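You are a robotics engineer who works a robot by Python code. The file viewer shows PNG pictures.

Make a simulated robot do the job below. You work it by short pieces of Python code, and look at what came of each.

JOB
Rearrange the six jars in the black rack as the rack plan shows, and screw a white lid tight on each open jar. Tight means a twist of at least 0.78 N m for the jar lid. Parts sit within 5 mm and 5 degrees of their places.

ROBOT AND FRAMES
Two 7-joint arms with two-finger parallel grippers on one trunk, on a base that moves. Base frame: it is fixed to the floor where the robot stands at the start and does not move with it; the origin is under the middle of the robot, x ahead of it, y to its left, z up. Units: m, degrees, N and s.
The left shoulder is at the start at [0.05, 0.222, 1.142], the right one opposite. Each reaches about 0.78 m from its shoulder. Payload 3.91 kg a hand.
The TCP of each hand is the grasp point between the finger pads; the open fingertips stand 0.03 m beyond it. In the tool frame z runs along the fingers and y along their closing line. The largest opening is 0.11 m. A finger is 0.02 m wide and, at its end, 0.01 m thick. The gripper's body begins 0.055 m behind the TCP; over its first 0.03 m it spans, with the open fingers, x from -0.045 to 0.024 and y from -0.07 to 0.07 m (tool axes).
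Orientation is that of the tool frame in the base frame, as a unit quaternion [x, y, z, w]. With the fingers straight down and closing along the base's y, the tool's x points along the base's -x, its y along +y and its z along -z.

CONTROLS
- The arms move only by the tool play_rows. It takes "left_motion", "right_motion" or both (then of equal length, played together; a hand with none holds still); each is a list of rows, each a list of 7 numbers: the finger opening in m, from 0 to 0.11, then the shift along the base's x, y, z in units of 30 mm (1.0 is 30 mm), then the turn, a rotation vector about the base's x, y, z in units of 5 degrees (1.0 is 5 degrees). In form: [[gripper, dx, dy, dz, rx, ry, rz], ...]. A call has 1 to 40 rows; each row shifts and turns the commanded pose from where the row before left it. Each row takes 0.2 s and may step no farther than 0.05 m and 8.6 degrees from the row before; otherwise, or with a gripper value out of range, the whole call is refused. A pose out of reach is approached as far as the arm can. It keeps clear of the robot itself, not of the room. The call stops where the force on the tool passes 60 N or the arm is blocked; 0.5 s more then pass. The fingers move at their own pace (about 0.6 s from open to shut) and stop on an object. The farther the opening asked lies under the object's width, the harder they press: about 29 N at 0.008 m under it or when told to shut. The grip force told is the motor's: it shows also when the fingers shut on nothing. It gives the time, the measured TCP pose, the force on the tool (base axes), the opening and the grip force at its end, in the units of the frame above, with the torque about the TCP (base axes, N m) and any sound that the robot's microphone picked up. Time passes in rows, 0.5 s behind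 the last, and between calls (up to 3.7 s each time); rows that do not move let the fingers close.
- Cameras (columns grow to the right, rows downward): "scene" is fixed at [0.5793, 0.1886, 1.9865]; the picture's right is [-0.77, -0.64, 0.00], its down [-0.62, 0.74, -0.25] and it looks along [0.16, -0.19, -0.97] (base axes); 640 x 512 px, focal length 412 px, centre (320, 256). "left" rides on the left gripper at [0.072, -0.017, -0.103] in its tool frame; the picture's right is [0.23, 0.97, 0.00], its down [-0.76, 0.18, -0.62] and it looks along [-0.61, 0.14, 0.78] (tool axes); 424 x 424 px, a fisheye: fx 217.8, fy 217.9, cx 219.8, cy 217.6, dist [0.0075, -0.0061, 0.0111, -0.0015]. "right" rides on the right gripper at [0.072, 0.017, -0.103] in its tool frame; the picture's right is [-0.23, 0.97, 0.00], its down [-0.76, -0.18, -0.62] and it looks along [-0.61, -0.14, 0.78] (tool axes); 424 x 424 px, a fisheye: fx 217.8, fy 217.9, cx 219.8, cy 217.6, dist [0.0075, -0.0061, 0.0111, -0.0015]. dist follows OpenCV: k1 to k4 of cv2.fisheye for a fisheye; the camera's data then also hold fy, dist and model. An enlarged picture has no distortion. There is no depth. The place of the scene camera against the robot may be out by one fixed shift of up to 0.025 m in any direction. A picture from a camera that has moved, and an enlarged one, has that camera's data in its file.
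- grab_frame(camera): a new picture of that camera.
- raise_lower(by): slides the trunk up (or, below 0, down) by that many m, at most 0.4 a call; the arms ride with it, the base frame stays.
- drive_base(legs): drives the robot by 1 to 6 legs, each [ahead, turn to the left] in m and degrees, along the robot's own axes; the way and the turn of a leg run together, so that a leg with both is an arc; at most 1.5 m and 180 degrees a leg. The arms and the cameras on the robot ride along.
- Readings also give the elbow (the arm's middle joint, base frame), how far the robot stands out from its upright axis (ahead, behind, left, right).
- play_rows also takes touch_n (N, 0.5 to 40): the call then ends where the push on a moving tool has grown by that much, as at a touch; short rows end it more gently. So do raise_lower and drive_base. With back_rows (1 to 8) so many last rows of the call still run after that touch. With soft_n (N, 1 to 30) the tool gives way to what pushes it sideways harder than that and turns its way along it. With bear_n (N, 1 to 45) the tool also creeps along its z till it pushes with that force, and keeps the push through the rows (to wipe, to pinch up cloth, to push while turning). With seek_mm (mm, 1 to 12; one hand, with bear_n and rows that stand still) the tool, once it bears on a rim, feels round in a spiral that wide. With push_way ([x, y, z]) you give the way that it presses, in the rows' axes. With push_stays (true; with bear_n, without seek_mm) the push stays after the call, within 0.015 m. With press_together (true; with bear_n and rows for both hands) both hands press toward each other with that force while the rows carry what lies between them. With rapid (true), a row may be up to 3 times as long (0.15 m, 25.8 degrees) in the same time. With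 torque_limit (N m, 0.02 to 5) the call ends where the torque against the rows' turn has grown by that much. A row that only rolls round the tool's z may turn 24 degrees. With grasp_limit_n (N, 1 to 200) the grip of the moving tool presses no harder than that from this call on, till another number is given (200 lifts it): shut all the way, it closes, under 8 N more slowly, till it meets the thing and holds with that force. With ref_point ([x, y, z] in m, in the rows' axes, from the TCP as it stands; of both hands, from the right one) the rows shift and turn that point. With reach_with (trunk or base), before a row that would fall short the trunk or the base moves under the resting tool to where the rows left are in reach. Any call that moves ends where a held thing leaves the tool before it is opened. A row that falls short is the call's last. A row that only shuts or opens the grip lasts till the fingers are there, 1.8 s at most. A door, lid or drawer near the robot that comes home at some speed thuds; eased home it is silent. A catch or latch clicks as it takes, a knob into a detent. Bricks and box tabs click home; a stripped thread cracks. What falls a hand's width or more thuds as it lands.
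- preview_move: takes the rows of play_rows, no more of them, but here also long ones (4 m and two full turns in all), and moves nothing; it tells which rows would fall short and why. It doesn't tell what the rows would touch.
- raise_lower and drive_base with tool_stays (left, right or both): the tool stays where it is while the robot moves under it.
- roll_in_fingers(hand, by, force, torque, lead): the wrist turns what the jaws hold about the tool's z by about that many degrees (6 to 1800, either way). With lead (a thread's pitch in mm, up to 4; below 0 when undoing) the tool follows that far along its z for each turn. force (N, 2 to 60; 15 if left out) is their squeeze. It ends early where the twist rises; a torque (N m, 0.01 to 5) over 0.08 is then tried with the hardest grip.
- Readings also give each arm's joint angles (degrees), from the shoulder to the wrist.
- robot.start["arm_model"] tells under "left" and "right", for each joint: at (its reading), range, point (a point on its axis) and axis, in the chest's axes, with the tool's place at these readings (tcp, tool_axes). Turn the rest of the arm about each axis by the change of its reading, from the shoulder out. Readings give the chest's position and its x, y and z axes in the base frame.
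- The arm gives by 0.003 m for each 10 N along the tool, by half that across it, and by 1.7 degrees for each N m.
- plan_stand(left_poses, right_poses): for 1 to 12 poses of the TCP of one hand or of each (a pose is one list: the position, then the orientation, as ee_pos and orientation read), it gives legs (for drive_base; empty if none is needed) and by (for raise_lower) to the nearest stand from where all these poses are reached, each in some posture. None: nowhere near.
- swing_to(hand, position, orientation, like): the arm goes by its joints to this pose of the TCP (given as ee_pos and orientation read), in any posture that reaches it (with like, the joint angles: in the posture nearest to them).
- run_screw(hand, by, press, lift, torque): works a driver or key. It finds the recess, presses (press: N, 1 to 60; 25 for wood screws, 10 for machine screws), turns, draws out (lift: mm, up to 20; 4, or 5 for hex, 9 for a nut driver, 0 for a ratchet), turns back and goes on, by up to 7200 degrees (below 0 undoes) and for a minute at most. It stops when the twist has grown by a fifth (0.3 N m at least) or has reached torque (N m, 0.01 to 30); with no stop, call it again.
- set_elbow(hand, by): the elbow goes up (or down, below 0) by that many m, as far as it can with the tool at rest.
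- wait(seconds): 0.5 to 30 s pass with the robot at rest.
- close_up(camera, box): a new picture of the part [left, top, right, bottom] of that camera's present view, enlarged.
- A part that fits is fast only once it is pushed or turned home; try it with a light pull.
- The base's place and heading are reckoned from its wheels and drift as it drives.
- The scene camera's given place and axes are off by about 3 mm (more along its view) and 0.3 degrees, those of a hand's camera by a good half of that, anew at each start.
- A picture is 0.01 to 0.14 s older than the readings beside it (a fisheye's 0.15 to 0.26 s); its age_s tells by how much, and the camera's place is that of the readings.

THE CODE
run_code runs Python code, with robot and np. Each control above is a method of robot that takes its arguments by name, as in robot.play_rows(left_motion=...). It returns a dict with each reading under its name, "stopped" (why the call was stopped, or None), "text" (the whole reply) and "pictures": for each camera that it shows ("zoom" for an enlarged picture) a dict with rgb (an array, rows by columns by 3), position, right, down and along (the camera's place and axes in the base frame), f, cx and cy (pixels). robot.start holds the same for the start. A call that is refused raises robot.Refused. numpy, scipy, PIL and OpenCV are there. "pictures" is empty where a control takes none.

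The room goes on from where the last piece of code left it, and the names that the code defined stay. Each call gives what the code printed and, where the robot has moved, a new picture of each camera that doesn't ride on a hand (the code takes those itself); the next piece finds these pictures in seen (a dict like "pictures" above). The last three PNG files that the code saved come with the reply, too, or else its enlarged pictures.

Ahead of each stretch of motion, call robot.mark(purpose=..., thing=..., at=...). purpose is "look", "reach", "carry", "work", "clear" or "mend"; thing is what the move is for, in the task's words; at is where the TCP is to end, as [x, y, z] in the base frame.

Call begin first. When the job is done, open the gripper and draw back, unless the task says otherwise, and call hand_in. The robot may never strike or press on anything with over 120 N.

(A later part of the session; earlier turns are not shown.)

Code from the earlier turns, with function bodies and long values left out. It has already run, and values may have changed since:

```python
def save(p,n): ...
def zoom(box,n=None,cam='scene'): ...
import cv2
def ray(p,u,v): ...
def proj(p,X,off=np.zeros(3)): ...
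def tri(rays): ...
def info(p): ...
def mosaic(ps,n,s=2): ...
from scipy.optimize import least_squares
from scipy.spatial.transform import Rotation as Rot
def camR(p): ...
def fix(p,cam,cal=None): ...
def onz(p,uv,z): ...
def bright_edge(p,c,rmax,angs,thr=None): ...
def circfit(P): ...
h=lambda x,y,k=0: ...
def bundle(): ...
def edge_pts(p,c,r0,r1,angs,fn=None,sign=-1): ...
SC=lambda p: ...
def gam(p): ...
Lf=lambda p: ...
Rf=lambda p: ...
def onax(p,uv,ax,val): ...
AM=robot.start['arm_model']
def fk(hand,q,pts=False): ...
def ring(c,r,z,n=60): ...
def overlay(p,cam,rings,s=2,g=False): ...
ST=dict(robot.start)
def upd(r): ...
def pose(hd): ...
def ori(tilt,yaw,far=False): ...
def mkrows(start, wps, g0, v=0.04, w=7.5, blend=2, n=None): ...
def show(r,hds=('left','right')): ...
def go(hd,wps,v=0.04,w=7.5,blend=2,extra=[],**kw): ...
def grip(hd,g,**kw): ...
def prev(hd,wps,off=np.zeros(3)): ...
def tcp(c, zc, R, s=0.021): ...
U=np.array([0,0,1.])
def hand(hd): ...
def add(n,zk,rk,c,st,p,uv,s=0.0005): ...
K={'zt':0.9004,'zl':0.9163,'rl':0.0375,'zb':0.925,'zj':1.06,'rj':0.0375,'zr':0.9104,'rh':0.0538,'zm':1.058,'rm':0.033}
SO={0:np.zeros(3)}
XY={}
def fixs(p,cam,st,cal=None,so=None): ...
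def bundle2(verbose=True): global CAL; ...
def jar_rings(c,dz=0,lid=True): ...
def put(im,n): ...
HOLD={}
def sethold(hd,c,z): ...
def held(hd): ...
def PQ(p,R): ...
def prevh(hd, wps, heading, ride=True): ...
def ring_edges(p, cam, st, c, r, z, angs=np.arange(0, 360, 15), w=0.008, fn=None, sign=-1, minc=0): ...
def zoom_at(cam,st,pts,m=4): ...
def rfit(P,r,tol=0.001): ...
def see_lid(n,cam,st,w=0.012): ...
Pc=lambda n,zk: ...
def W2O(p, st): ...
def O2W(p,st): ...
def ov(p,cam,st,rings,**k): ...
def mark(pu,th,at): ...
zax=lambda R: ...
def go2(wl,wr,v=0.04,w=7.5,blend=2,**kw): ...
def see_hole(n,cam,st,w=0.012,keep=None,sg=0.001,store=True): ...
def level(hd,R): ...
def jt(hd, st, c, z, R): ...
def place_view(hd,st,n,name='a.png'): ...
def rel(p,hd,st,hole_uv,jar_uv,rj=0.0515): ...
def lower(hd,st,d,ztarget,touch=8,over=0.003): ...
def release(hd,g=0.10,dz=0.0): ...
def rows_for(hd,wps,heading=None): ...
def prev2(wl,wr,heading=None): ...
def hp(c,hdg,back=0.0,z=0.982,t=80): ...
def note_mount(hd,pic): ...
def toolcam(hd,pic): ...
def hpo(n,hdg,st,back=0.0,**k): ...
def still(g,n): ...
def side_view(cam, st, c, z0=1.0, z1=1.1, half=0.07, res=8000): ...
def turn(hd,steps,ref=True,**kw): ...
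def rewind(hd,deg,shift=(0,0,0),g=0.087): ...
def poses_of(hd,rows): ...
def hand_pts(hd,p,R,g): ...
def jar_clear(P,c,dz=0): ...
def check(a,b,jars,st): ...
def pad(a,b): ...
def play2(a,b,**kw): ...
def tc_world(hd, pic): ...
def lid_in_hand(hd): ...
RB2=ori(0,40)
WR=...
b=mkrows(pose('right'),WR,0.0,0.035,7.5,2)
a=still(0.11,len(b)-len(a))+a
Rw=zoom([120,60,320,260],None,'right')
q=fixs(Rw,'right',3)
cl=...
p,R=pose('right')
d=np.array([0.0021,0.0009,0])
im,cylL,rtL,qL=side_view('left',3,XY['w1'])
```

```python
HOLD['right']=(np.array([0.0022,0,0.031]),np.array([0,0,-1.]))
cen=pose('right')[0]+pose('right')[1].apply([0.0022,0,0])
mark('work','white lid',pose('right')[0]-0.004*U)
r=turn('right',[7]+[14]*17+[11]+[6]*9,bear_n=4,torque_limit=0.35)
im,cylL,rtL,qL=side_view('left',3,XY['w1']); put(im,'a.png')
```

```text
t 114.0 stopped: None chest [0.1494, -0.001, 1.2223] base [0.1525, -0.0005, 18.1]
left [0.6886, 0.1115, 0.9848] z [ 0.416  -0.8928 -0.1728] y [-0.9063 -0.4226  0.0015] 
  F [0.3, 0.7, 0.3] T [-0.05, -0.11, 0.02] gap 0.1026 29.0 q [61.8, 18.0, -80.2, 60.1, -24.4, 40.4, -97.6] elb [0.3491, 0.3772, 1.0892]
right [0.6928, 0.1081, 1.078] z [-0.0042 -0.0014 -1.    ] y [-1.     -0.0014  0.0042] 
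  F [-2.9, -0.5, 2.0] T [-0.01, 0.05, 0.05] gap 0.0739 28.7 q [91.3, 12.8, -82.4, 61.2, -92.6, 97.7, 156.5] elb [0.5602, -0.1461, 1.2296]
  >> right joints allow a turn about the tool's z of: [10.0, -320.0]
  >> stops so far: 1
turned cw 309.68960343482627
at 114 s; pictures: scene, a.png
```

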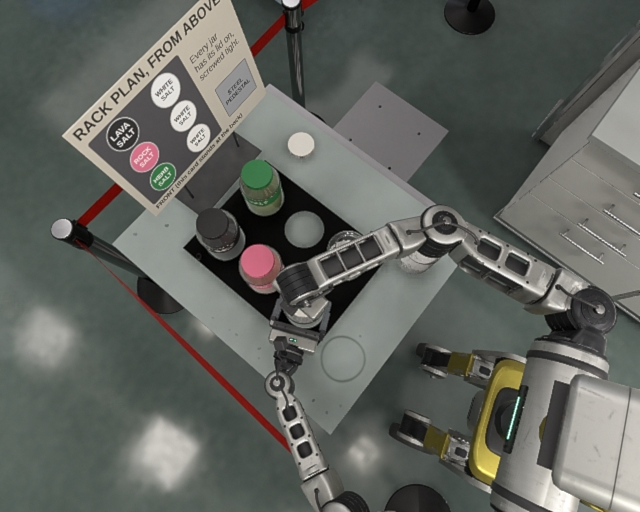

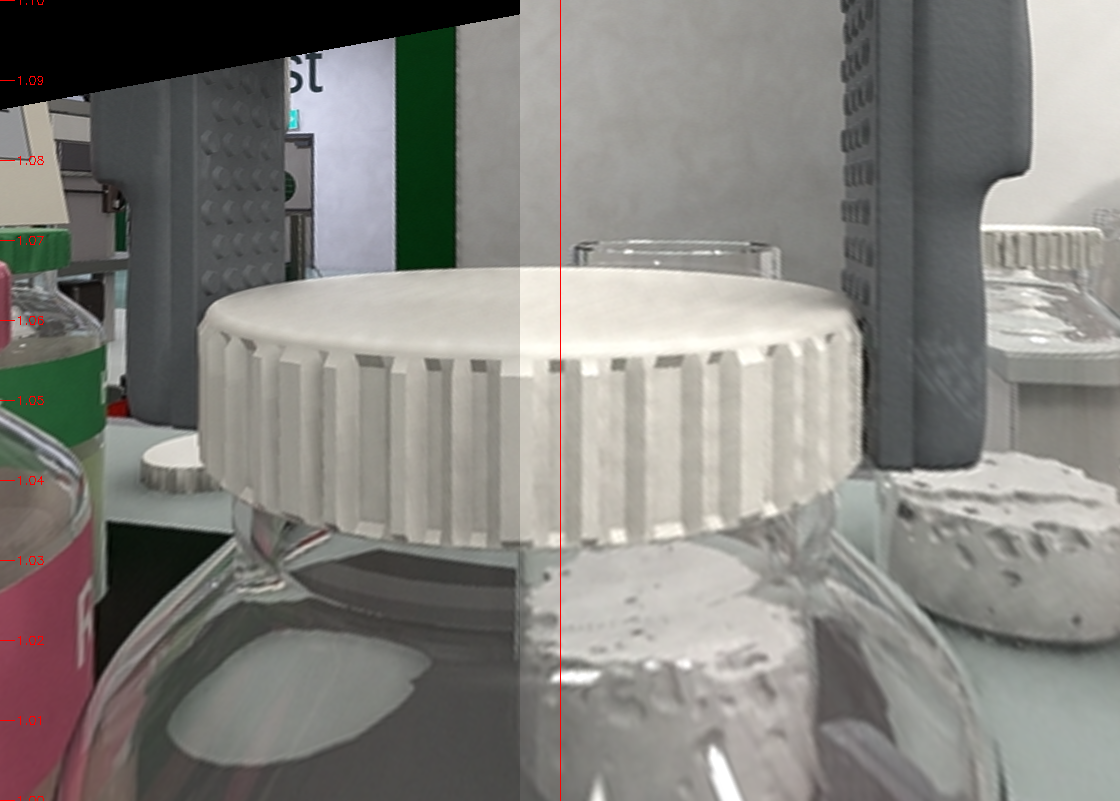

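```python
mark('work','white lid',pose('right')[0]-0.002*U)
r=rewind('right',88,(-0.0004,-0.002,-0.0012))
HOLD['right']=(np.array([0,0,0.033]),np.array([0,0,-1.]))
if 0.072<ST['right_finger_gap']<0.078:
    r=turn('right',[4]*5+[2.5]*4+[1.5]*9+[0,0],ref=False,torque_limit=1.1)
```

```text
t 116.8 stopped: None chest [0.1496, -0.0012, 1.2223] base [0.1524, -0.0005, 18.1]
left [0.6881, 0.1113, 0.9845] z [ 0.4133 -0.8943 -0.1716] y [-0.9077 -0.4197  0.001 ] 
  F [-0.4, 2.6, -0.3] T [-0.13, -0.03, -0.02] gap 0.1026 28.9 q [61.7, 18.1, -80.0, 60.1, -24.3, 40.4, -97.8] elb [0.3469, 0.3771, 1.0882]
right [0.6923, 0.1042, 1.0744] z [-0.0041 -0.0039 -1.    ] y [-0.032  -0.9995  0.0041] 
  F [-0.5, -3.2, 0.5] T [0.02, 0.04, 0.0] gap 0.0745 29.2 q [91.5, 13.5, -83.4, 62.0, -91.9, 97.1, 68.7] elb [0.5617, -0.1493, 1.2316]
  >> left_mean force: [-0.76, 0.98, 0.4]
  >> right_mean force: [-0.28, -1.86, 0.15]
  >> right joints allow a turn about the tool's z of: [100.0, -240.0]
  >> stops so far: 1
t 120.8 stopped: None chest [0.1497, -0.0011, 1.2223] base [0.1524, -0.0005, 18.1]
left [0.688, 0.1115, 0.9845] z [ 0.401  -0.8996 -0.1727] y [-0.9131 -0.4076  0.0029] 
  F [1.8, 3.5, -0.2] T [-0.13, -0.01, -0.43] gap 0.1026 29.4 q [61.9, 17.7, -80.0, 59.1, -24.3, 41.8, -97.9] elb [0.3472, 0.3761, 1.0875]
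right [0.6921, 0.1043, 1.074] z [-0.0052 -0.0022 -1.    ] y [-0.6953 -0.7187  0.0052] 
  F [-3.0, -4.3, 0.5] T [-0.09, 0.17, 0.49] gap 0.0745 28.9 q [91.2, 13.5, -83.0, 62.1, -92.2, 97.2, 111.1] elb [0.562, -0.151, 1.2274]
  >> left_mean force: [1.3, 3.07, -0.32]
  >> right_mean force: [-2.55, -4.29, 0.14]
  >> right joints allow a turn about the tool's z of: [60.0, -280.0]
  >> stops so far: 1
turned cw 42.21603786506306
at 121 s; pictures: scene
```

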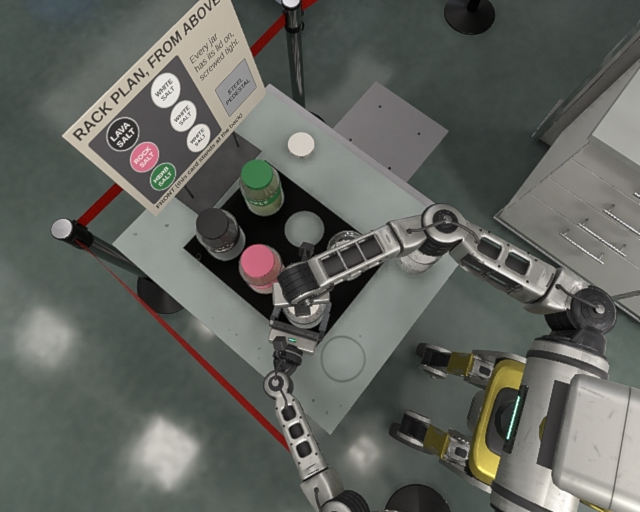

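```python
rows=[[0.0,-0.0006/0.03/8,-0.001/0.03/8,0,0,0,-1.5/5]]*8+still(0.0,2)
r=upd(robot.play_rows(right_motion=rows,torque_limit=0.8)); show(r)
im,cylL,rtL,qL=side_view('left',3,XY['w1']); put(im,'a.png')
```

```text
t 123.7 stopped: None chest [0.1499, -0.0009, 1.2223] base [0.1525, -0.0005, 18.1]
left [0.6873, 0.1113, 0.9835] z [ 0.3798 -0.9084 -0.1746] y [-0.9226 -0.3857 -0.0005] 
  F [3.0, 3.8, 0.2] T [0.09, 0.12, -1.26] gap 0.1026 28.6 q [62.3, 17.1, -80.1, 57.7, -24.3, 43.9, -98.3] elb [0.3529, 0.3729, 1.0911]
right [0.6904, 0.1041, 1.0737] z [-0.0027 -0.0009 -1.    ] y [-0.8158 -0.5783  0.0027] 
  F [-3.2, -2.7, -0.5] T [-0.2, 0.03, 1.29] gap 0.0745 29.5 q [91.1, 14.0, -82.9, 63.0, -92.2, 97.1, 122.0] elb [0.559, -0.1549, 1.2298]
  >> left_mean force: [2.99, 3.17, -0.33]
  >> right_mean force: [-3.13, -2.05, -0.09]
  >> right joints allow a turn about the tool's z of: [50.0, -290.0]
  >> stops so far: 1
at 124 s; pictures: scene, a.png
```

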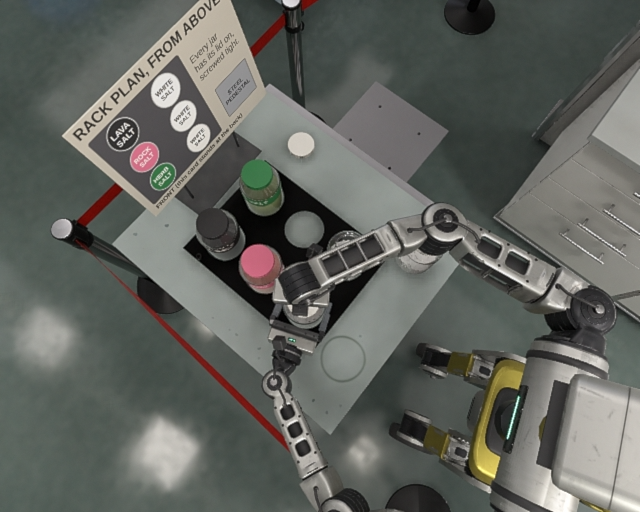

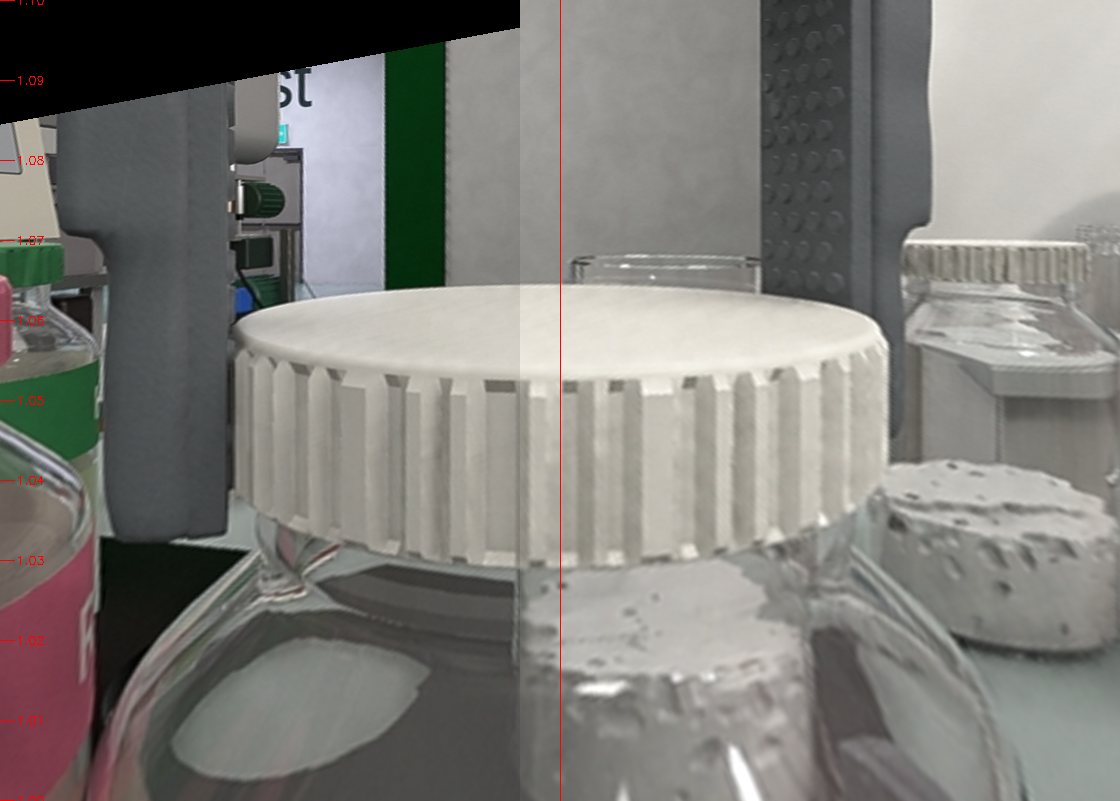

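```python
pR,RR=pose('right'); psi=lambda R:np.degrees(np.arctan2(-R.as_matrix()[0,1],R.as_matrix()[1,1])); print(psi(RR))
XY['hBR']=XY['hMR']+(XY['hMR']-XY['hFR']); XY['hFL']=XY['hML']-(XY['hMR']-XY['hFR']); print(XY['hBR'],XY['green'],XY['hFL'],XY['w1'])
prev('right',[(pR+z*U,RR) for z in(0.1,0.15,0.185)])
park=(np.array([0.62,0.25,1.05]),ori(80,-65,True))
def rel_park(H):
    b=np.r_[ST['robot x, y, heading'][:2],0]; T=Rot.from_euler('z',H-ST['robot x, y, heading'][2],degrees=True); return [(T.apply(park[0]-b)+b,T*park[1])]
J=lambda n,z,R:(tcp(XY[n] if isinstance(n,str) else np.array(n),z,R),R)
for H in(44,50):
    RG=ori(30,-12)
    print(H,'MR+green',end=' ');prev2(rel_park(H),[J('hFL',1.2,RR),J('hMR',1.2,RR),J('hMR',1.055,RR),J('hMR',1.1,ori(0,-140)),J((0.9,-0.06),1.1,ori(20,-70)),J('hBR',1.1,RG),J('hBR',1.053,RG),J('hBR',1.24,RG),J('hFL',1.24,RG),J('hFL',1.053,RG)],H)
    RG=ori(30,0,True)
    print(H,'far green',end=' ');prev2(rel_park(H),[J('hMR',1.1,RR),J('hBR',1.1,RG),J('hBR',1.053,RG),J('hBR',1.24,RG),J('hFL',1.24,RG),J('hFL',1.053,RG)],H)
    for y in(-120,-140,-170):
        R3=ori(25,y)
        print(H,y,'w3',end=' ');prev2(rel_park(H),[J('hFL',1.12,ori(0,-140)),J('w3',1.12,R3),J('w3',1.053,R3),J('w3',1.10,R3),J((0.72,-0.21),1.10,ori(25,-80)),J((0.93,-0.19),1.10,ori(25,-20)),J('hBR',1.053,ori(25,-12))],H)
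    RC=ori(38,-13,True)
    print(H,'lidC',end=' ');prev2(rel_park(H),[J('lidC',1.0,RC),J('lidC',0.91,RC)],H)
for H in(8,16):
    print(H,'FR',end=' ');prev2([([0.52,0.16,1.02],ori(80,-50,True)),hp(XY['hFR'],-30,0.09),hp(XY['hFR'],-30)],[J('hFR',1.15,RR),J('hFR',1.15,RR),J('hFR',1.06,RR)],H)
```

```text
125.33191460177598
[ 0.9797 -0.0642] [ 0.9801 -0.064 ] [0.6907 0.0974] [0.6911 0.0973]
every row is in reach
44 MR+green every row is in reach
44 far green every row is in reach
44 -120 w3 right hand would fall short: row 2, 3, 4, 5, 6 (row 2: joint 3, 6 at its end (1 is at the shoulder); short by 0.116 m and 12.0 degrees; another posture of the arm reaches the last pose; with reach_with the robot looks for a place from which the rows are in reach)
44 -140 w3 right hand would fall short: row 2, 3, 4, 5, 6 (row 2: joint 3, 6 at its end (1 is at the shoulder); short by 0.118 m and 9.0 degrees; another posture of the arm reaches the last pose; with reach_with the robot looks for a place from which the rows are in reach)
44 -170 w3 right hand would fall short: row 2, 3, 4, 5, 6 (row 2: joint 6 at its end (1 is at the shoulder); short by 0.131 m and 16.0 degrees; another posture of the arm reaches the last pose; with reach_with the robot looks for a place from which the rows are in reach)
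44 lidC every row is in reach
50 MR+green every row is in reach
50 far green every row is in reach
50 -120 w3 right hand would fall short: row 2, 3, 4, 5, 6, 7 (row 2: joint 3, 6 at its end (1 is at the shoulder); short by 0.169 m and 17.0 degrees; another posture of the arm reaches the last pose; with reach_with the robot looks for a place from which the rows are in reach)
50 -140 w3 right hand would fall short: row 2, 3, 4, 5, 6, 7 (row 2: joint 6 at its end (1 is at the shoulder); short by 0.177 m and 14.0 degrees; another posture of the arm reaches the last pose; with reach_with the robot looks for a place from which the rows are in reach)
50 -170 w3 every row is in reach
50 lidC every row is in reach
8 FR every row is in reach
16 FR every row is in reach
at 124 s; pictures: scene
```

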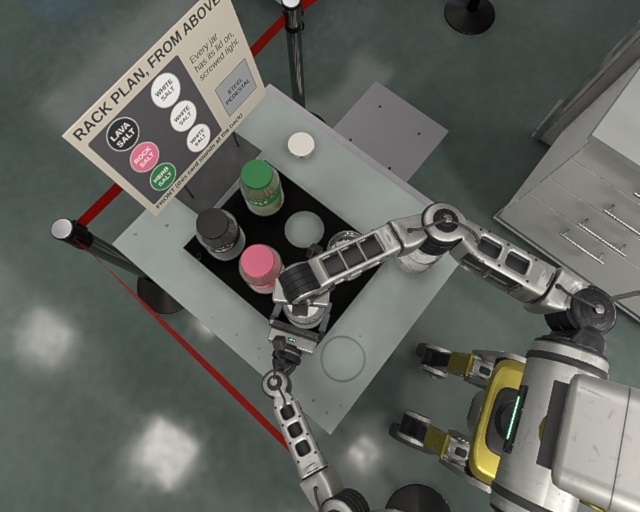

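```python
def ik(hd,p,R,H,q0,cz=None):
    c=np.array([0.150,0,cz or ST['chest position'][2]]); T=Rot.from_euler('z',-H,degrees=True); pt=T.apply(p-c); Mt=(T*R).as_matrix(); rg=np.array(AM[hd]['range'])
    def f(q):
        t,M=fk(hd,q); m=np.minimum(q-rg[:,0],rg[:,1]-q)
        return np.r_[(t-pt)*1000,cv2.Rodrigues(M@Mt.T)[0].ravel()*300,0.05*np.maximum(0,18-m),0.002*(q-q0)]
    s=least_squares(f,np.array(q0,float),max_nfev=60); q=s.x; t,M,P=fk(hd,q,True)
    return q,np.linalg.norm(s.fun[:6]),np.minimum(q-rg[:,0],rg[:,1]-q).min(),T.inv().apply(P[3])+c
for H in(36,42,48):
  for t in(30,):
    for y in(-60,60,80,100,120,140,160):
        out=[]
        for z in(1.053,1.10):
            R=ori(t,y,True); q,e,m,el=ik('right',tcp(XY['w3'],z,R),R,H,[95,110,-85,125,-85,95,0]); out.append((round(m),round(e,1)))
        print(H,t,y,out,np.round(q),el)
```

```text
36 30 -60 [(-7, np.float64(0.0)), (-13, np.float64(0.0))] [-50.  86.  69. 149. -91. 128. 146.] [ 0.4998 -0.3891  1.2168]
36 30 60 [(2, np.float64(0.0)), (4, np.float64(0.0))] [124. 136. -86. 140. -75.  97. -15.] [ 0.3157 -0.4273  1.1115]
36 30 80 [(10, np.float64(0.0)), (11, np.float64(0.0))] [118. 132. -87. 133. -67.  97. -37.] [ 0.3278 -0.4359  1.1362]
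36 30 100 [(17, np.float64(0.0)), (18, np.float64(0.0))] [100. 127. -81. 126. -58.  92. -60.] [ 0.3394 -0.4471  1.1981]
36 30 120 [(18, np.float64(0.0)), (19, np.float64(0.0))] [ 90. 120. -77. 120. -54.  96. -79.] [ 0.3715 -0.4443  1.2266]
36 30 140 [(18, np.float64(0.0)), (18, np.float64(0.0))] [ 70. 115. -65. 116. -50.  97. -98.] [ 0.4021 -0.4338  1.2678]
36 30 160 [(18, np.float64(0.0)), (18, np.float64(0.0))] [  44.  114.  -46.  114.  -48.   97. -118.] [ 0.4302 -0.4133  1.3113]
42 30 -60 [(-10, np.float64(0.0)), (-8, np.float64(0.0))] [ 40. 125. -32. 152. -85.  97. 141.] [ 0.436  -0.3791  1.3554]
42 30 60 [(-6, np.float64(0.0)), (1, np.float64(0.0))] [121. 146. -79. 140. -73. 100. -20.] [ 0.3076 -0.4039  1.1038]
42 30 80 [(0, np.float64(0.0)), (5, np.float64(0.0))] [114. 142. -81. 133. -66.  99. -40.] [ 0.3182 -0.416   1.1338]
42 30 100 [(7, np.float64(0.0)), (11, np.float64(0.0))] [104. 136. -81. 126. -59.  98. -61.] [ 0.3366 -0.4264  1.1761]
42 30 120 [(15, np.float64(0.0)), (16, np.float64(0.0))] [ 90. 131. -77. 121. -53.  98. -82.] [ 0.3619 -0.4288  1.2274]
42 30 140 [(18, np.float64(0.0)), (19, np.float64(0.0))] [  70.  127.  -69.  118.  -48.   96. -104.] [ 0.3911 -0.4177  1.2861]
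42 30 160 [(18, np.float64(0.0)), (18, np.float64(0.0))] [  54.  124.  -59.  117.  -47.   97. -121.] [ 0.4217 -0.4005  1.3188]
48 30 -60 [(-13, np.float64(0.0)), (-11, np.float64(0.0))] [ 57. 132. -47. 155. -86.  99. 137.] [ 0.4174 -0.3781  1.3371]
48 30 60 [(-15, np.float64(0.0)), (-8, np.float64(0.0))] [122. 155. -73. 139. -71. 105. -24.] [ 0.3055 -0.3759  1.0911]
48 30 80 [(-9, np.float64(0.0)), (-4, np.float64(0.0))] [114. 151. -76. 132. -65. 103. -44.] [ 0.3125 -0.3915  1.126 ]
48 30 100 [(-2, np.float64(0.0)), (1, np.float64(0.0))] [103. 146. -78. 126. -58. 101. -65.] [ 0.3282 -0.4049  1.1726]
48 30 120 [(5, np.float64(0.0)), (6, np.float64(0.0))] [ 91. 141. -77. 121. -53. 100. -85.] [ 0.3529 -0.4098  1.2243]
48 30 140 [(12, np.float64(0.0)), (11, np.float64(0.0))] [  77.  136.  -74.  119.  -50.  100. -105.] [ 0.383  -0.4032  1.2743]
48 30 160 [(18, np.float64(0.0)), (14, np.float64(0.0))] [  62.  133.  -68.  118.  -48.   99. -124.] [ 0.4125 -0.3869  1.3174]
at 124 s; pictures: none, as the robot has not moved
```

```python
for H in(41,44):
    for y in(115,135):
        R3=ori(32,y,True);RG=ori(32,0,True)
        print(H,y,'w3',end=' ');prev2(rel_park(H),[J('hFL',1.053,RG),J('hFL',1.11,RG),J((0.66,-0.05),1.12,ori(32,55,True)),J((0.6,-0.19),1.11,ori(32,100,True)),J('w3',1.09,R3),J('w3',1.053,R3),J('w3',1.09,R3),J((0.72,-0.21),1.10,ori(32,70,True)),J((0.93,-0.19),1.10,ori(32,15,True)),J('hBR',1.09,ori(32,5,True)),J('hBR',1.053,ori(32,5,True))],H)
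    print(H,'far green',end=' ');prev2(rel_park(H),[J('hMR',1.22,RR),J('hMR',1.1,RR),J('hBR',1.1,RG),J('hBR',1.053,RG),J('hBR',1.24,RG),J('hFL',1.24,RG),J('hFL',1.053,RG)],H)
    RC=ori(40,-10,True)
    print(H,'lidC',end=' ');prev2(rel_park(H),[J('lidC',1.0,RC),J('lidC',0.907,RC)],H)
```

```text
41 115 w3 every row is in reach
41 135 w3 every row is in reach
41 far green every row is in reach
41 lidC every row is in reach
44 115 w3 every row is in reach
44 135 w3 every row is in reach
44 far green every row is in reach
44 lidC every row is in reach
at 124 s; pictures: scene
```

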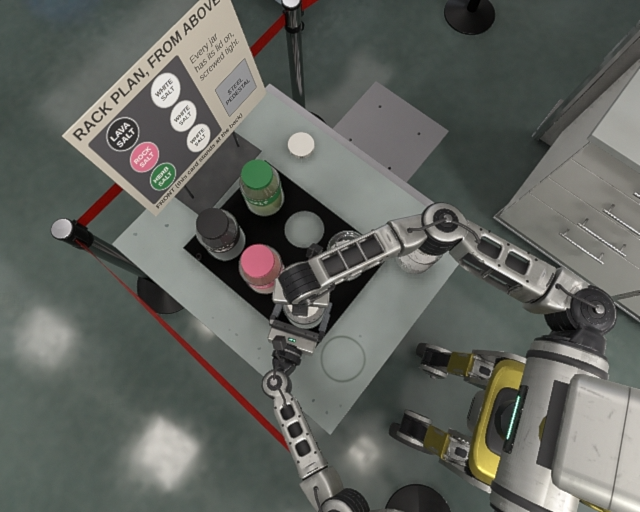

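```python
pl0,Rl0=pose('left'); park=(np.array([0.58,0.225,1.04]),ori(80,-62,True))
mark('clear','white salt jar',park[0])
release('left',0.11); show(ST,('right',))
p,R=pose('right')
Rz=zoom([140,140,300,270],None,'right'); note_mount('right',Rz); q=toolcam('right',Rz); z=p[2]-K['zj']
u=proj(q,[0,0,z])[0]; e=edge_pts(Rz,u,115,175,np.r_[np.arange(35,140,10),np.arange(205,330,10)]); c,ok=rfit(onz(q,e,z),0.0376); print('in hand',c,ok.sum(),circfit(onz(q,e[ok],z)))
HOLD['right']=(np.array([c[0],0,p[2]-K['zt']]),R.inv().apply(U)); print(HOLD['right'])
Rl0=pose('left')[1]
a=mkrows(pose('left'),[(pl0-0.085*zax(Rl0),Rl0),park],0.11,0.03,7.5,2)
b=still(0.0,4)+mkrows(pose('right'),[(p+0.185*U,R)],0.0,0.03,7.5,3)
a,b=pad(a,b); check(a,b,['hML'],3)
mark('carry','white salt jar',np.r_[XY['hMR'],p[2]])
r=play2(a,b)
Rp2=zoom([120,30,310,260],None,'right'); b_,u=held('right'); put(overlay(Rp2,'right',jar_rings(b_,b_[2]-K['zt'])),'a.png')
```

```text
t 124.7 stopped: None chest [0.1496, -0.001, 1.2223] base [0.1524, -0.0005, 18.1]
left [0.6864, 0.1093, 0.9848] z [ 0.3726 -0.9114 -0.1747] y [-0.9256 -0.3784  0.0002] 
  F [0.0, -0.7, -0.5] T [0.02, 0.04, 0.01] gap 0.1097 0.0 q [62.3, 17.0, -80.1, 57.5, -24.4, 44.4, -98.3] elb [0.3515, 0.3725, 1.0917]
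  >> left_mean force: [2.19, 0.46, -0.42]
  >> right_mean force: [-2.24, -0.5, 0.06]
  >> left joints allow a turn about the tool's z of: [90.0, -310.0]
  >> stops so far: 1
t 124.7 stopped: None chest [0.1496, -0.001, 1.2223] base [0.1524, -0.0005, 18.1]
right [0.6916, 0.1033, 1.0736] z [-0.0027 -0.0008 -1.    ] y [-0.8408 -0.5413  0.0027] 
  F [-1.6, -0.2, 0.1] T [-0.15, 0.23, 0.07] gap 0.0745 28.6 q [91.1, 13.9, -82.9, 62.6, -92.3, 97.1, 124.3] elb [0.5575, -0.1522, 1.2301]
  >> left_mean force: [2.19, 0.46, -0.42]
  >> right_mean force: [-2.24, -0.5, 0.06]
  >> left joints allow a turn about the tool's z of: [90.0, -310.0]
  >> stops so far: 1
in hand [-0.0016 -0.0005] 12 (array([-0.0018, -0.0006]), np.float64(0.03788886202418546), np.float64(9.988688973241608e-05))
(array([-0.0016,  0.    ,  0.1744]), array([-0.0008,  0.0027, -1.    ]))
hand-hand [0.05 0.05 0.05 0.06 0.07 0.1  0.11 0.13 0.15 0.16 0.18 0.2  0.21 0.22]
hML L 0.028 R 0.051 | 
min z 0.9513365450151744 1.0434624719716654
every row is in reach
t 128.6 stopped: None chest [0.1501, 0.0011, 1.2215] base [0.1525, -0.0005, 18.1]
left [0.583, 0.2279, 1.0403] z [ 0.4998 -0.8486 -0.1735] y [-0.8616 -0.5076  0.0002] 
  F [0.3, 0.1, 0.0] T [-0.02, 0.01, 0.01] gap 0.1097 0.1 q [60.7, 52.0, -78.3, 96.1, -22.4, 33.3, -92.5] elb [0.2205, 0.4937, 1.1248]
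right [0.6923, 0.1042, 1.2603] z [ 0.0019  0.0035 -1.    ] y [-0.8423 -0.539  -0.0035] 
  F [-0.1, 0.3, -8.5] T [-0.06, -0.01, 0.03] gap 0.0745 29.6 q [113.0, 3.2, -84.3, 37.8, -80.7, 111.8, 113.4] elb [0.5236, -0.1057, 1.3403]
  >> left joints allow a turn about the tool's z of: [110.0, -320.0]
  >> right joints allow a turn about the tool's z of: [60.0, -280.0]
  >> stops so far: 1
at 129 s; pictures: scene, a.png
```

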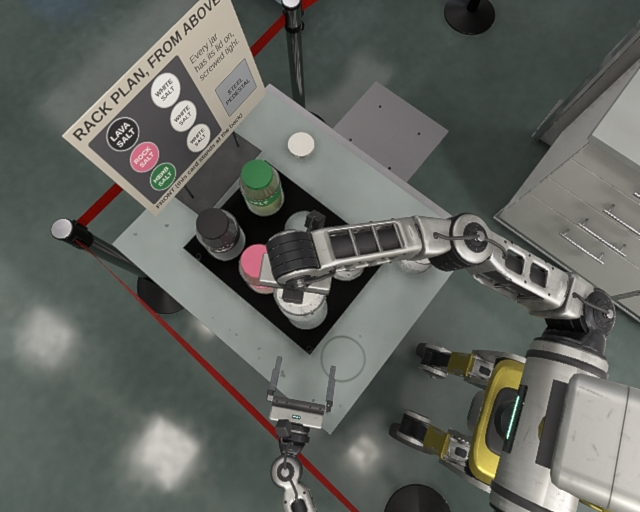

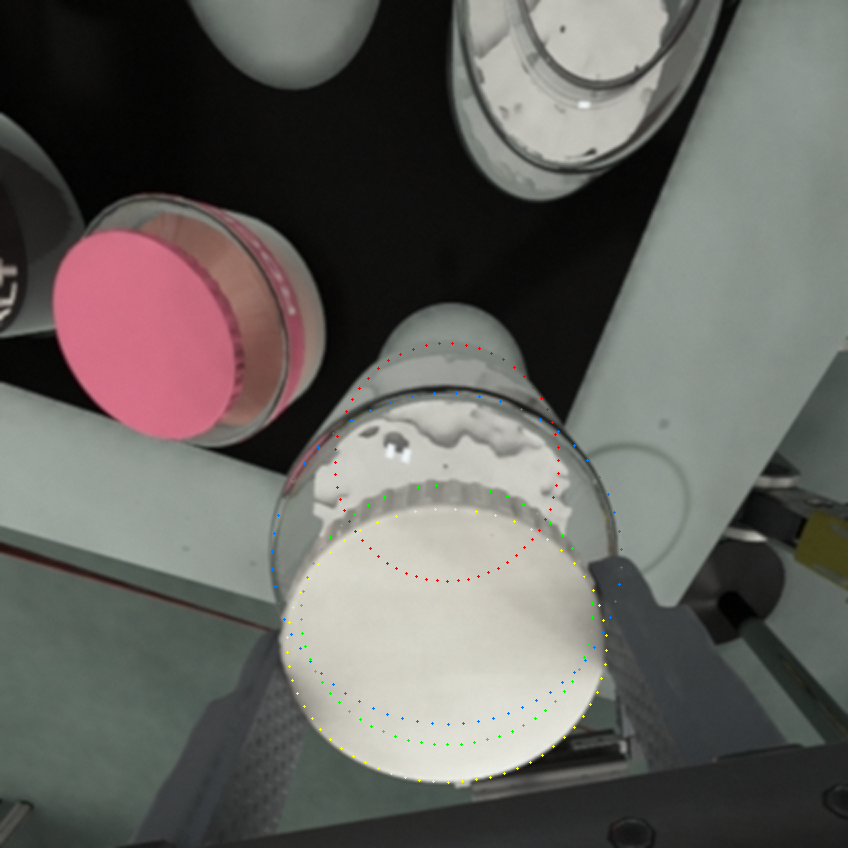

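```python
r=upd(robot.drive_base(legs=[[0,24.5]],tool_stays='right')); show(r)
pl=hand('left');pr=hand('right');mosaic([pl,pr],'a.png'); note_mount('left',pl);note_mount('right',pr); print(held('right'))
SO[4]=SO[3].copy()
a,_=see_hole('hMR','right',4,w=0.02)
def see_col(n,cam,st,kind,w=0.012,store=True,sg=0.001):
    p=zoom_at(cam,st,ring(XY[n],0.052,K['zj'])); q=fixs(p,cam,st); d=q['position'][:2]-XY[n]; a0=np.degrees(np.arctan2(d[1],d[0]))
    fn={'pink':lambda im:im[:,:,0]-im[:,:,1],'green':lambda im:im[:,:,1]-im[:,:,0],'white':lambda im:im[:,:,0]}[kind]
    e=ring_edges(p,cam,st,XY[n],K['rj'],K['zj'],angs=a0+180+np.arange(-90,91,10),w=w,fn=fn,minc=3)
    c,ok=rfit(onz(q,e,K['zj']),K['rj']); print(n,cam,c-XY[n],ok.sum(),len(ok))
    if store: add(n,'zj','rj',cam,st,p,e[ok],sg)
    return c,p,e[ok]
XY['pink2']=XY['hML'].copy()
b,_=see_hole('hFL','left',4,w=0.02,store=False); put(np.hstack([a,b]),'b.png')
```

```text
t 133.2 stopped: None chest [0.1501, 0.001, 1.2218] base [0.1521, 0.0021, 44.0]
left [0.4423, 0.3922, 1.0399] z [ 0.8206 -0.5435 -0.177 ] y [-0.5517 -0.834   0.0033] 
  F [-0.6, 0.1, 0.4] T [0.0, -0.01, 0.03] gap 0.1097 0.2 q [60.6, 52.1, -78.2, 96.6, -23.0, 32.7, -91.7] elb [0.0024, 0.4793, 1.1278]
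right [0.6894, 0.1163, 1.2608] z [-0.0016  0.0054 -1.    ] y [-0.832  -0.5547 -0.0016] 
  F [0.4, 0.2, -7.9] T [-0.01, -0.01, -0.01] gap 0.0745 28.6 q [117.3, 46.5, -87.5, 77.7, -75.2, 115.2, 135.3] elb [0.6199, -0.134, 1.3223]
  >> stops so far: 1
(array([0.6882, 0.1186, 1.0864]), array([-0.0011, -0.0063,  1.    ]))
hMR right [-0.0006  0.0029] 15 15
hFL left [-0.0011  0.0003] 30 30
at 133 s; pictures: scene, a.png, b.png
```

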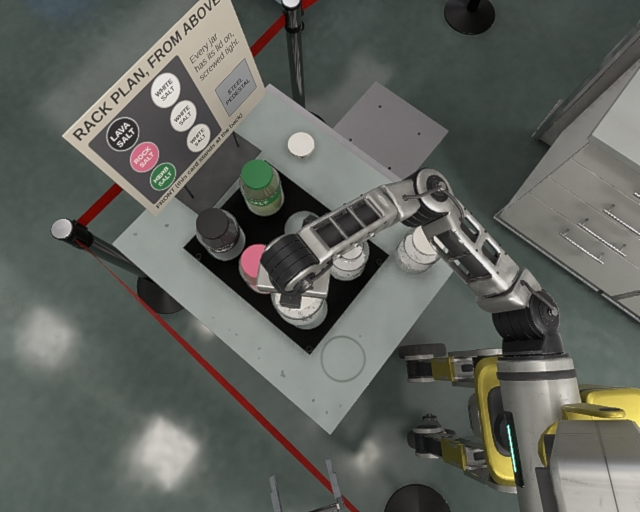

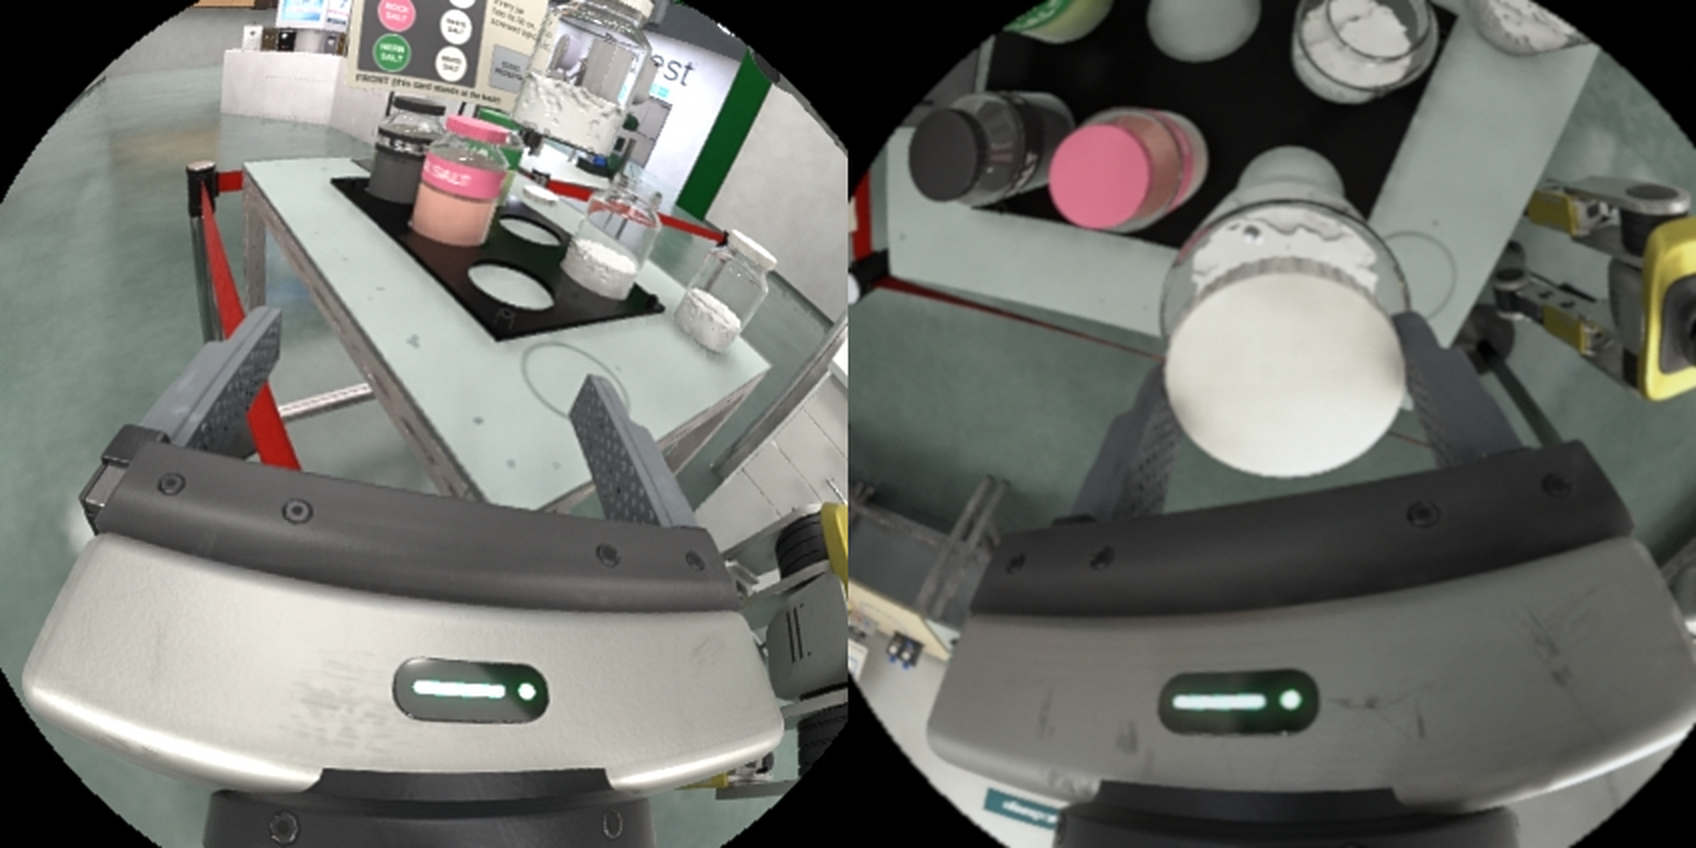

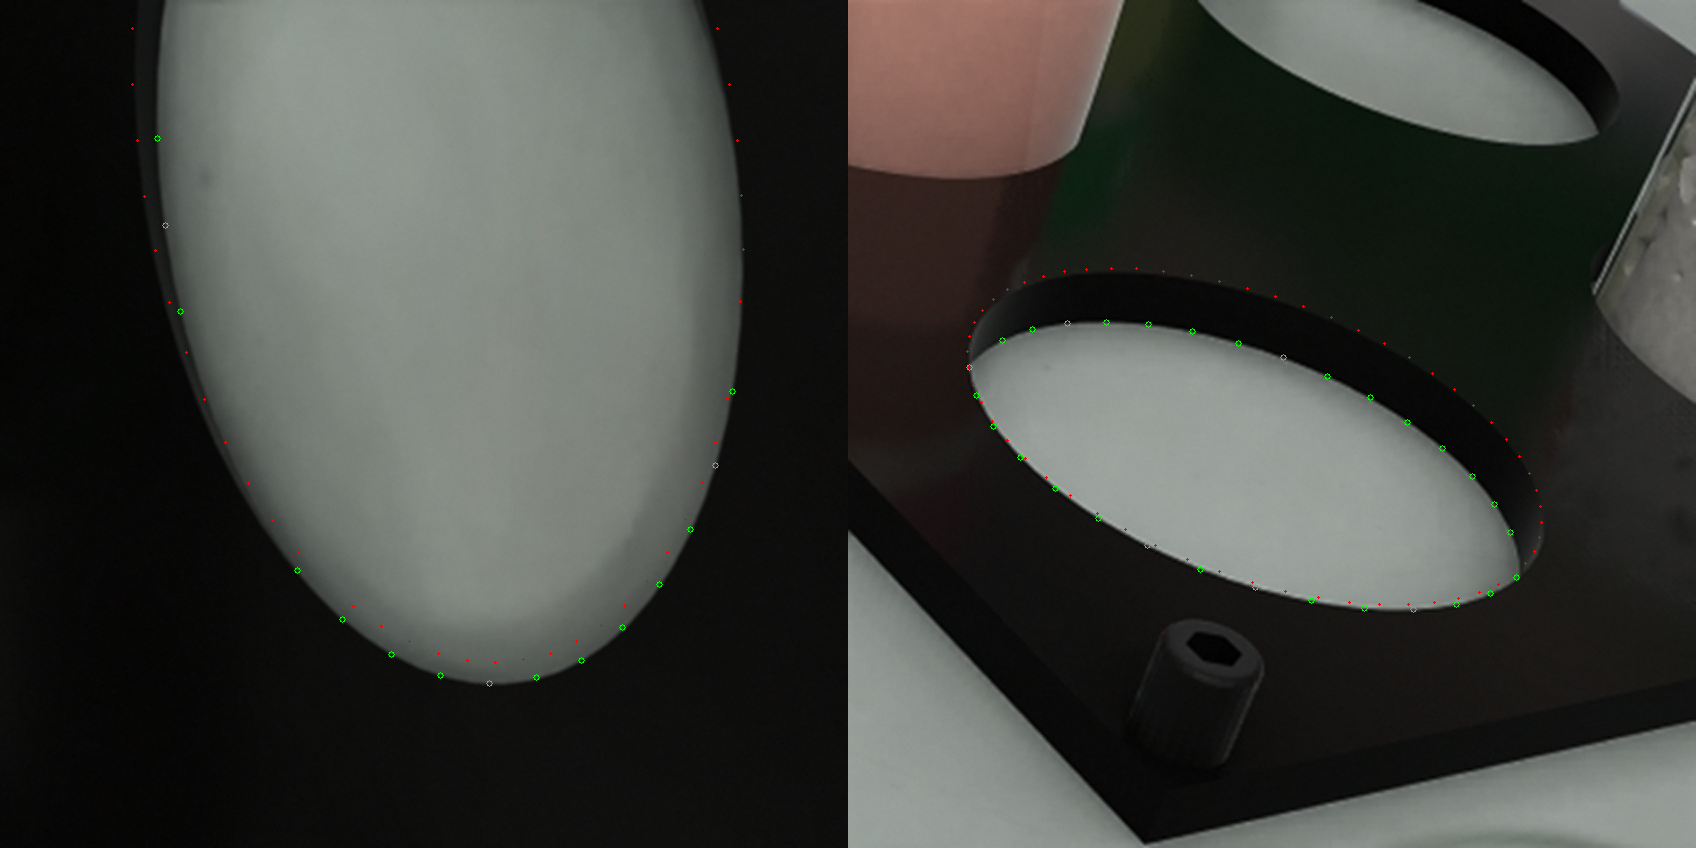

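```python
a,_=see_hole('hMR','left',4,w=0.02,sg=0.002)
pb=zoom_at('left',4,ring(XY['hFL'],0.066,K['zr'])); add('boltFL','zb',None,'left',4,pb,h(1215,648,1),0.001)
bundle2(False);print(SO[4],K)
XY['hBR']=XY['hMR']+(XY['hMR']-XY['hFR']); XY['hFL']=XY['hML']-(XY['hMR']-XY['hFR'])
R1=ori(0,160)
W=[jt('right',4,(0.80,-0.025),1.085,ori(0,145)),jt('right',4,(0.828,-0.058),1.05,ori(0,152)),jt('right',4,XY['hMR'],1.0,R1),jt('right',4,XY['hMR'],0.918,R1)]
prev('right',W)
mark('carry','white salt jar',jt('right',4,XY['hMR'],K['zt'],R1)[0])
r=go('right',W,v=0.03,blend=3)
p,s=place_view('right',4,'hMR')
pb=zoom_at('left',4,np.vstack([ring(XY['hMR'],0.07,K['zr']),ring(XY['hMR'],0.07,0.96)])); b_=O2W(held('right')[0],4); put(ov(pb,'left',4,[ring(b_,0.0515,b_[2]+0.001),ring(XY['hMR'],K['rh'],K['zr'])]),'b.png')
```

```text
hMR left [-0.0007  0.0006] 24 30
cost 99.9 929 bad [('cFL', 'left', 1.8)]
[-0.001  -0.0075 -0.0184] {'zt': np.float64(0.899999867910742), 'zl': np.float64(0.9151495182695335), 'rl': np.float64(0.037560909101873464), 'zb': np.float64(0.925055988796644), 'zj': np.float64(1.0617803550409879), 'rj': np.float64(0.03761490463226576), 'zr': np.float64(0.9103317945391114), 'rh': np.float64(0.05407236203886705), 'zm': np.float64(1.0592201951005975), 'rm': np.float64(0.03293858036795421)}
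every row is in reach
t 136.9 stopped: None chest [0.1502, 0.001, 1.2219] base [0.152, 0.0021, 44.0]
right [0.8379, -0.059, 1.089] z [-0.0007 -0.0039 -1.    ] y [-0.3466 -0.938   0.0039] 
  F [0.1, -0.2, -8.6] T [0.03, 0.02, 0.0] gap 0.0745 29.4 q [113.8, 68.9, -112.9, 69.1, -82.2, 92.6, 62.9] elb [0.6109, -0.2379, 1.2657]
  >> right joints allow a turn about the tool's z of: [110.0, -230.0]
  >> stops so far: 1
base [ 0.8342 -0.0672  0.9146] up [-0.001   0.0017  1.    ] off [-0.0007 -0.0028]
at 137 s; pictures: scene, a.png, b.png
```

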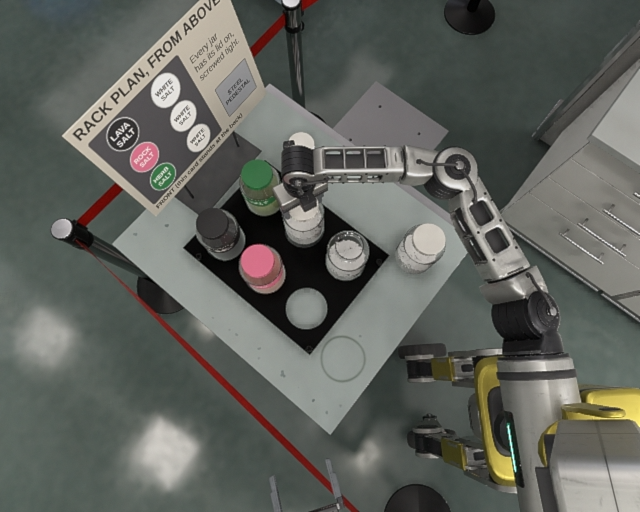

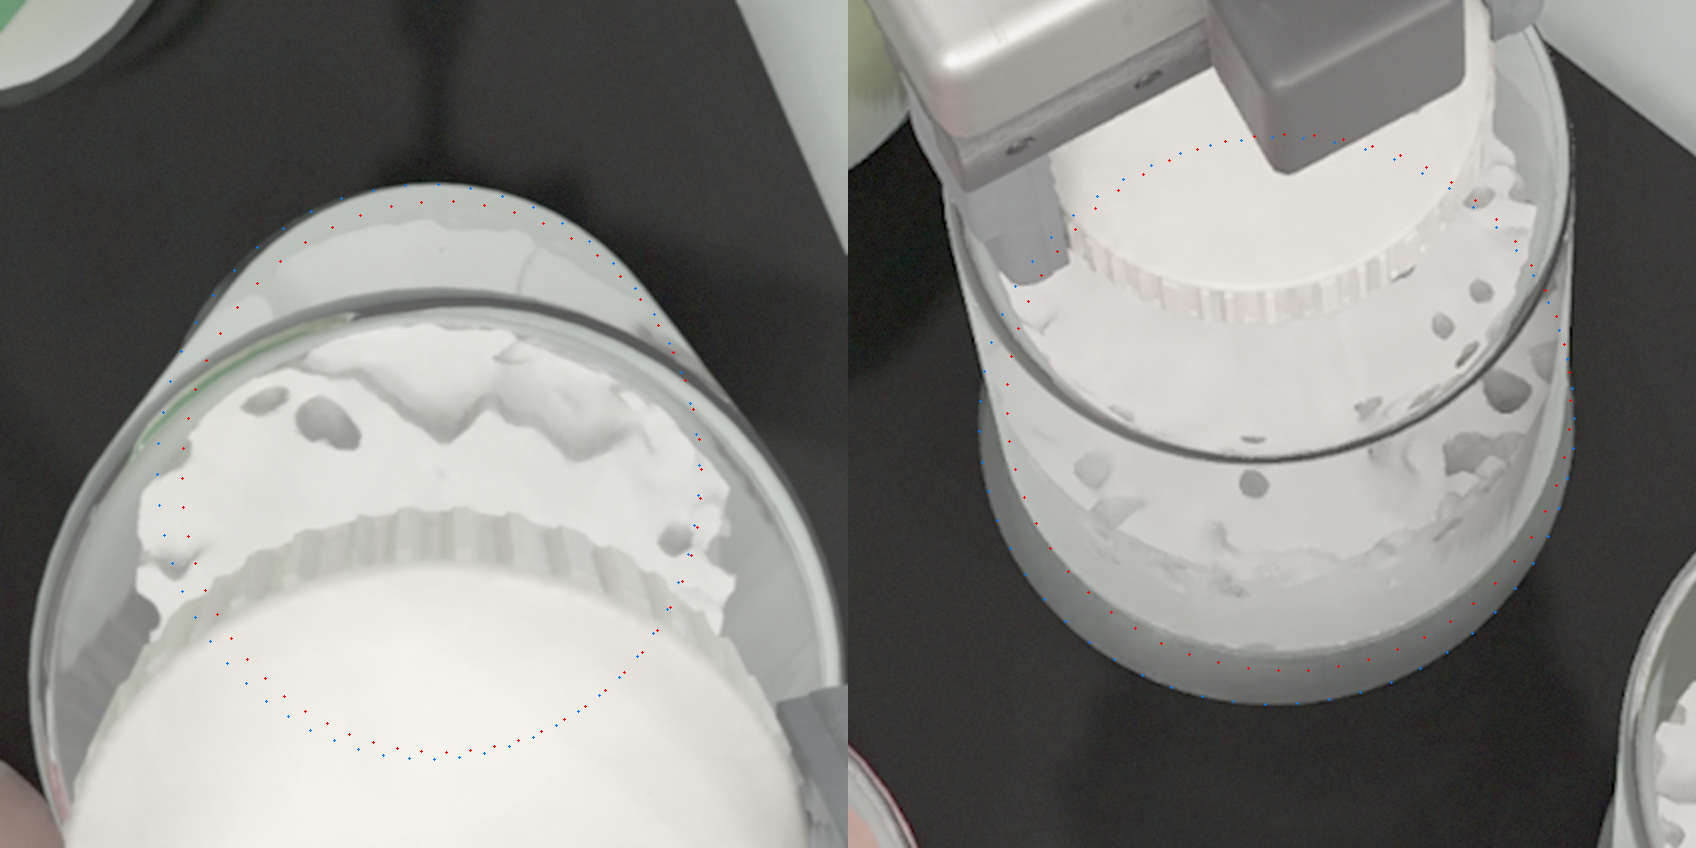

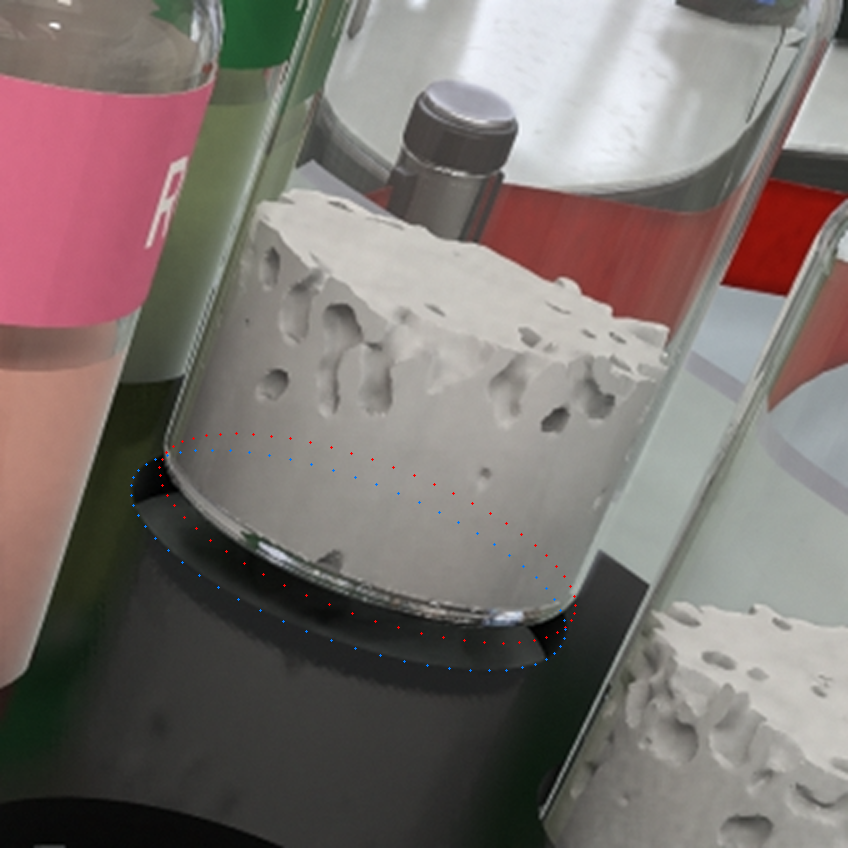

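```python
Pj=onz(SC(s),[h(u-848+216,v+88) for u,v in [(1008,485),(1040,550),(1100,605),(1180,642),(1280,657),(1380,642),(1460,603),(1520,548),(1556,485)]],0.9205)
c1=circfit(Pj);print(c1,c1[0]-XY['hMR'])
Pj=onz(fixs(p,'right',4),[h(*u) for u in [(235,280),(290,226),(360,193),(440,182),(520,194),(590,230),(645,285)]],0.9205);c2=rfit(Pj,0.0515)[0];print(c2-XY['hMR'],circfit(Pj))
im,c=see_hole('hFL','scene',0,sg=0.0007)
d=-(0.6*(c1[0]-XY['hMR'])+0.4*(c2-XY['hMR']));print(d)
if np.hypot(*d)<0.006:
    r=lower('right',4,d,0.8965,over=0.005)
    p,s=place_view('right',4,'hMR')
```

```text
(array([ 0.8374, -0.0694]), np.float64(0.054015842328293234), np.float64(0.00036598599959087837)) [ 0.0026 -0.0049]
[ 0.002  -0.0038] (array([ 0.8367, -0.0682]), np.float64(0.051620809115304395), np.float64(0.00012504445152034438))
hFL scene [-0. -0.] 30 30
[-0.0023  0.0045]
t 139.2 stopped: stopped in row 8 (right hand): the force on the tool changed by as much as was asked; the commanded pose now lies on the row's line, as far along as the tool got chest [0.15, 0.0009, 1.2218] base [0.152, 0.0021, 44.0]
right [0.838, -0.0528, 1.0737] z [-0.0027 -0.0036 -1.    ] y [-0.3466 -0.938   0.0043] 
  F [0.3, -1.5, -7.1] T [-0.07, 0.03, 0.01] gap 0.0745 29.4 q [111.7, 68.7, -112.8, 69.8, -82.0, 90.5, 63.9] elb [0.6162, -0.2357, 1.2616]
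  >> right joints allow a turn about the tool's z of: [110.0, -230.0]
  >> stops so far: 1
  >> stopped in row 8 (right hand): the force on the tool changed by as much as was asked; the commanded pose now lies on the row's line, as far along as the tool got
base [ 0.834  -0.061   0.8993] [0.001  0.0013 1.    ]
base [ 0.834  -0.061   0.8993] up [0.001  0.0013 1.    ] off [-0.0008  0.0035]
at 139 s; pictures: scene, a.png
```

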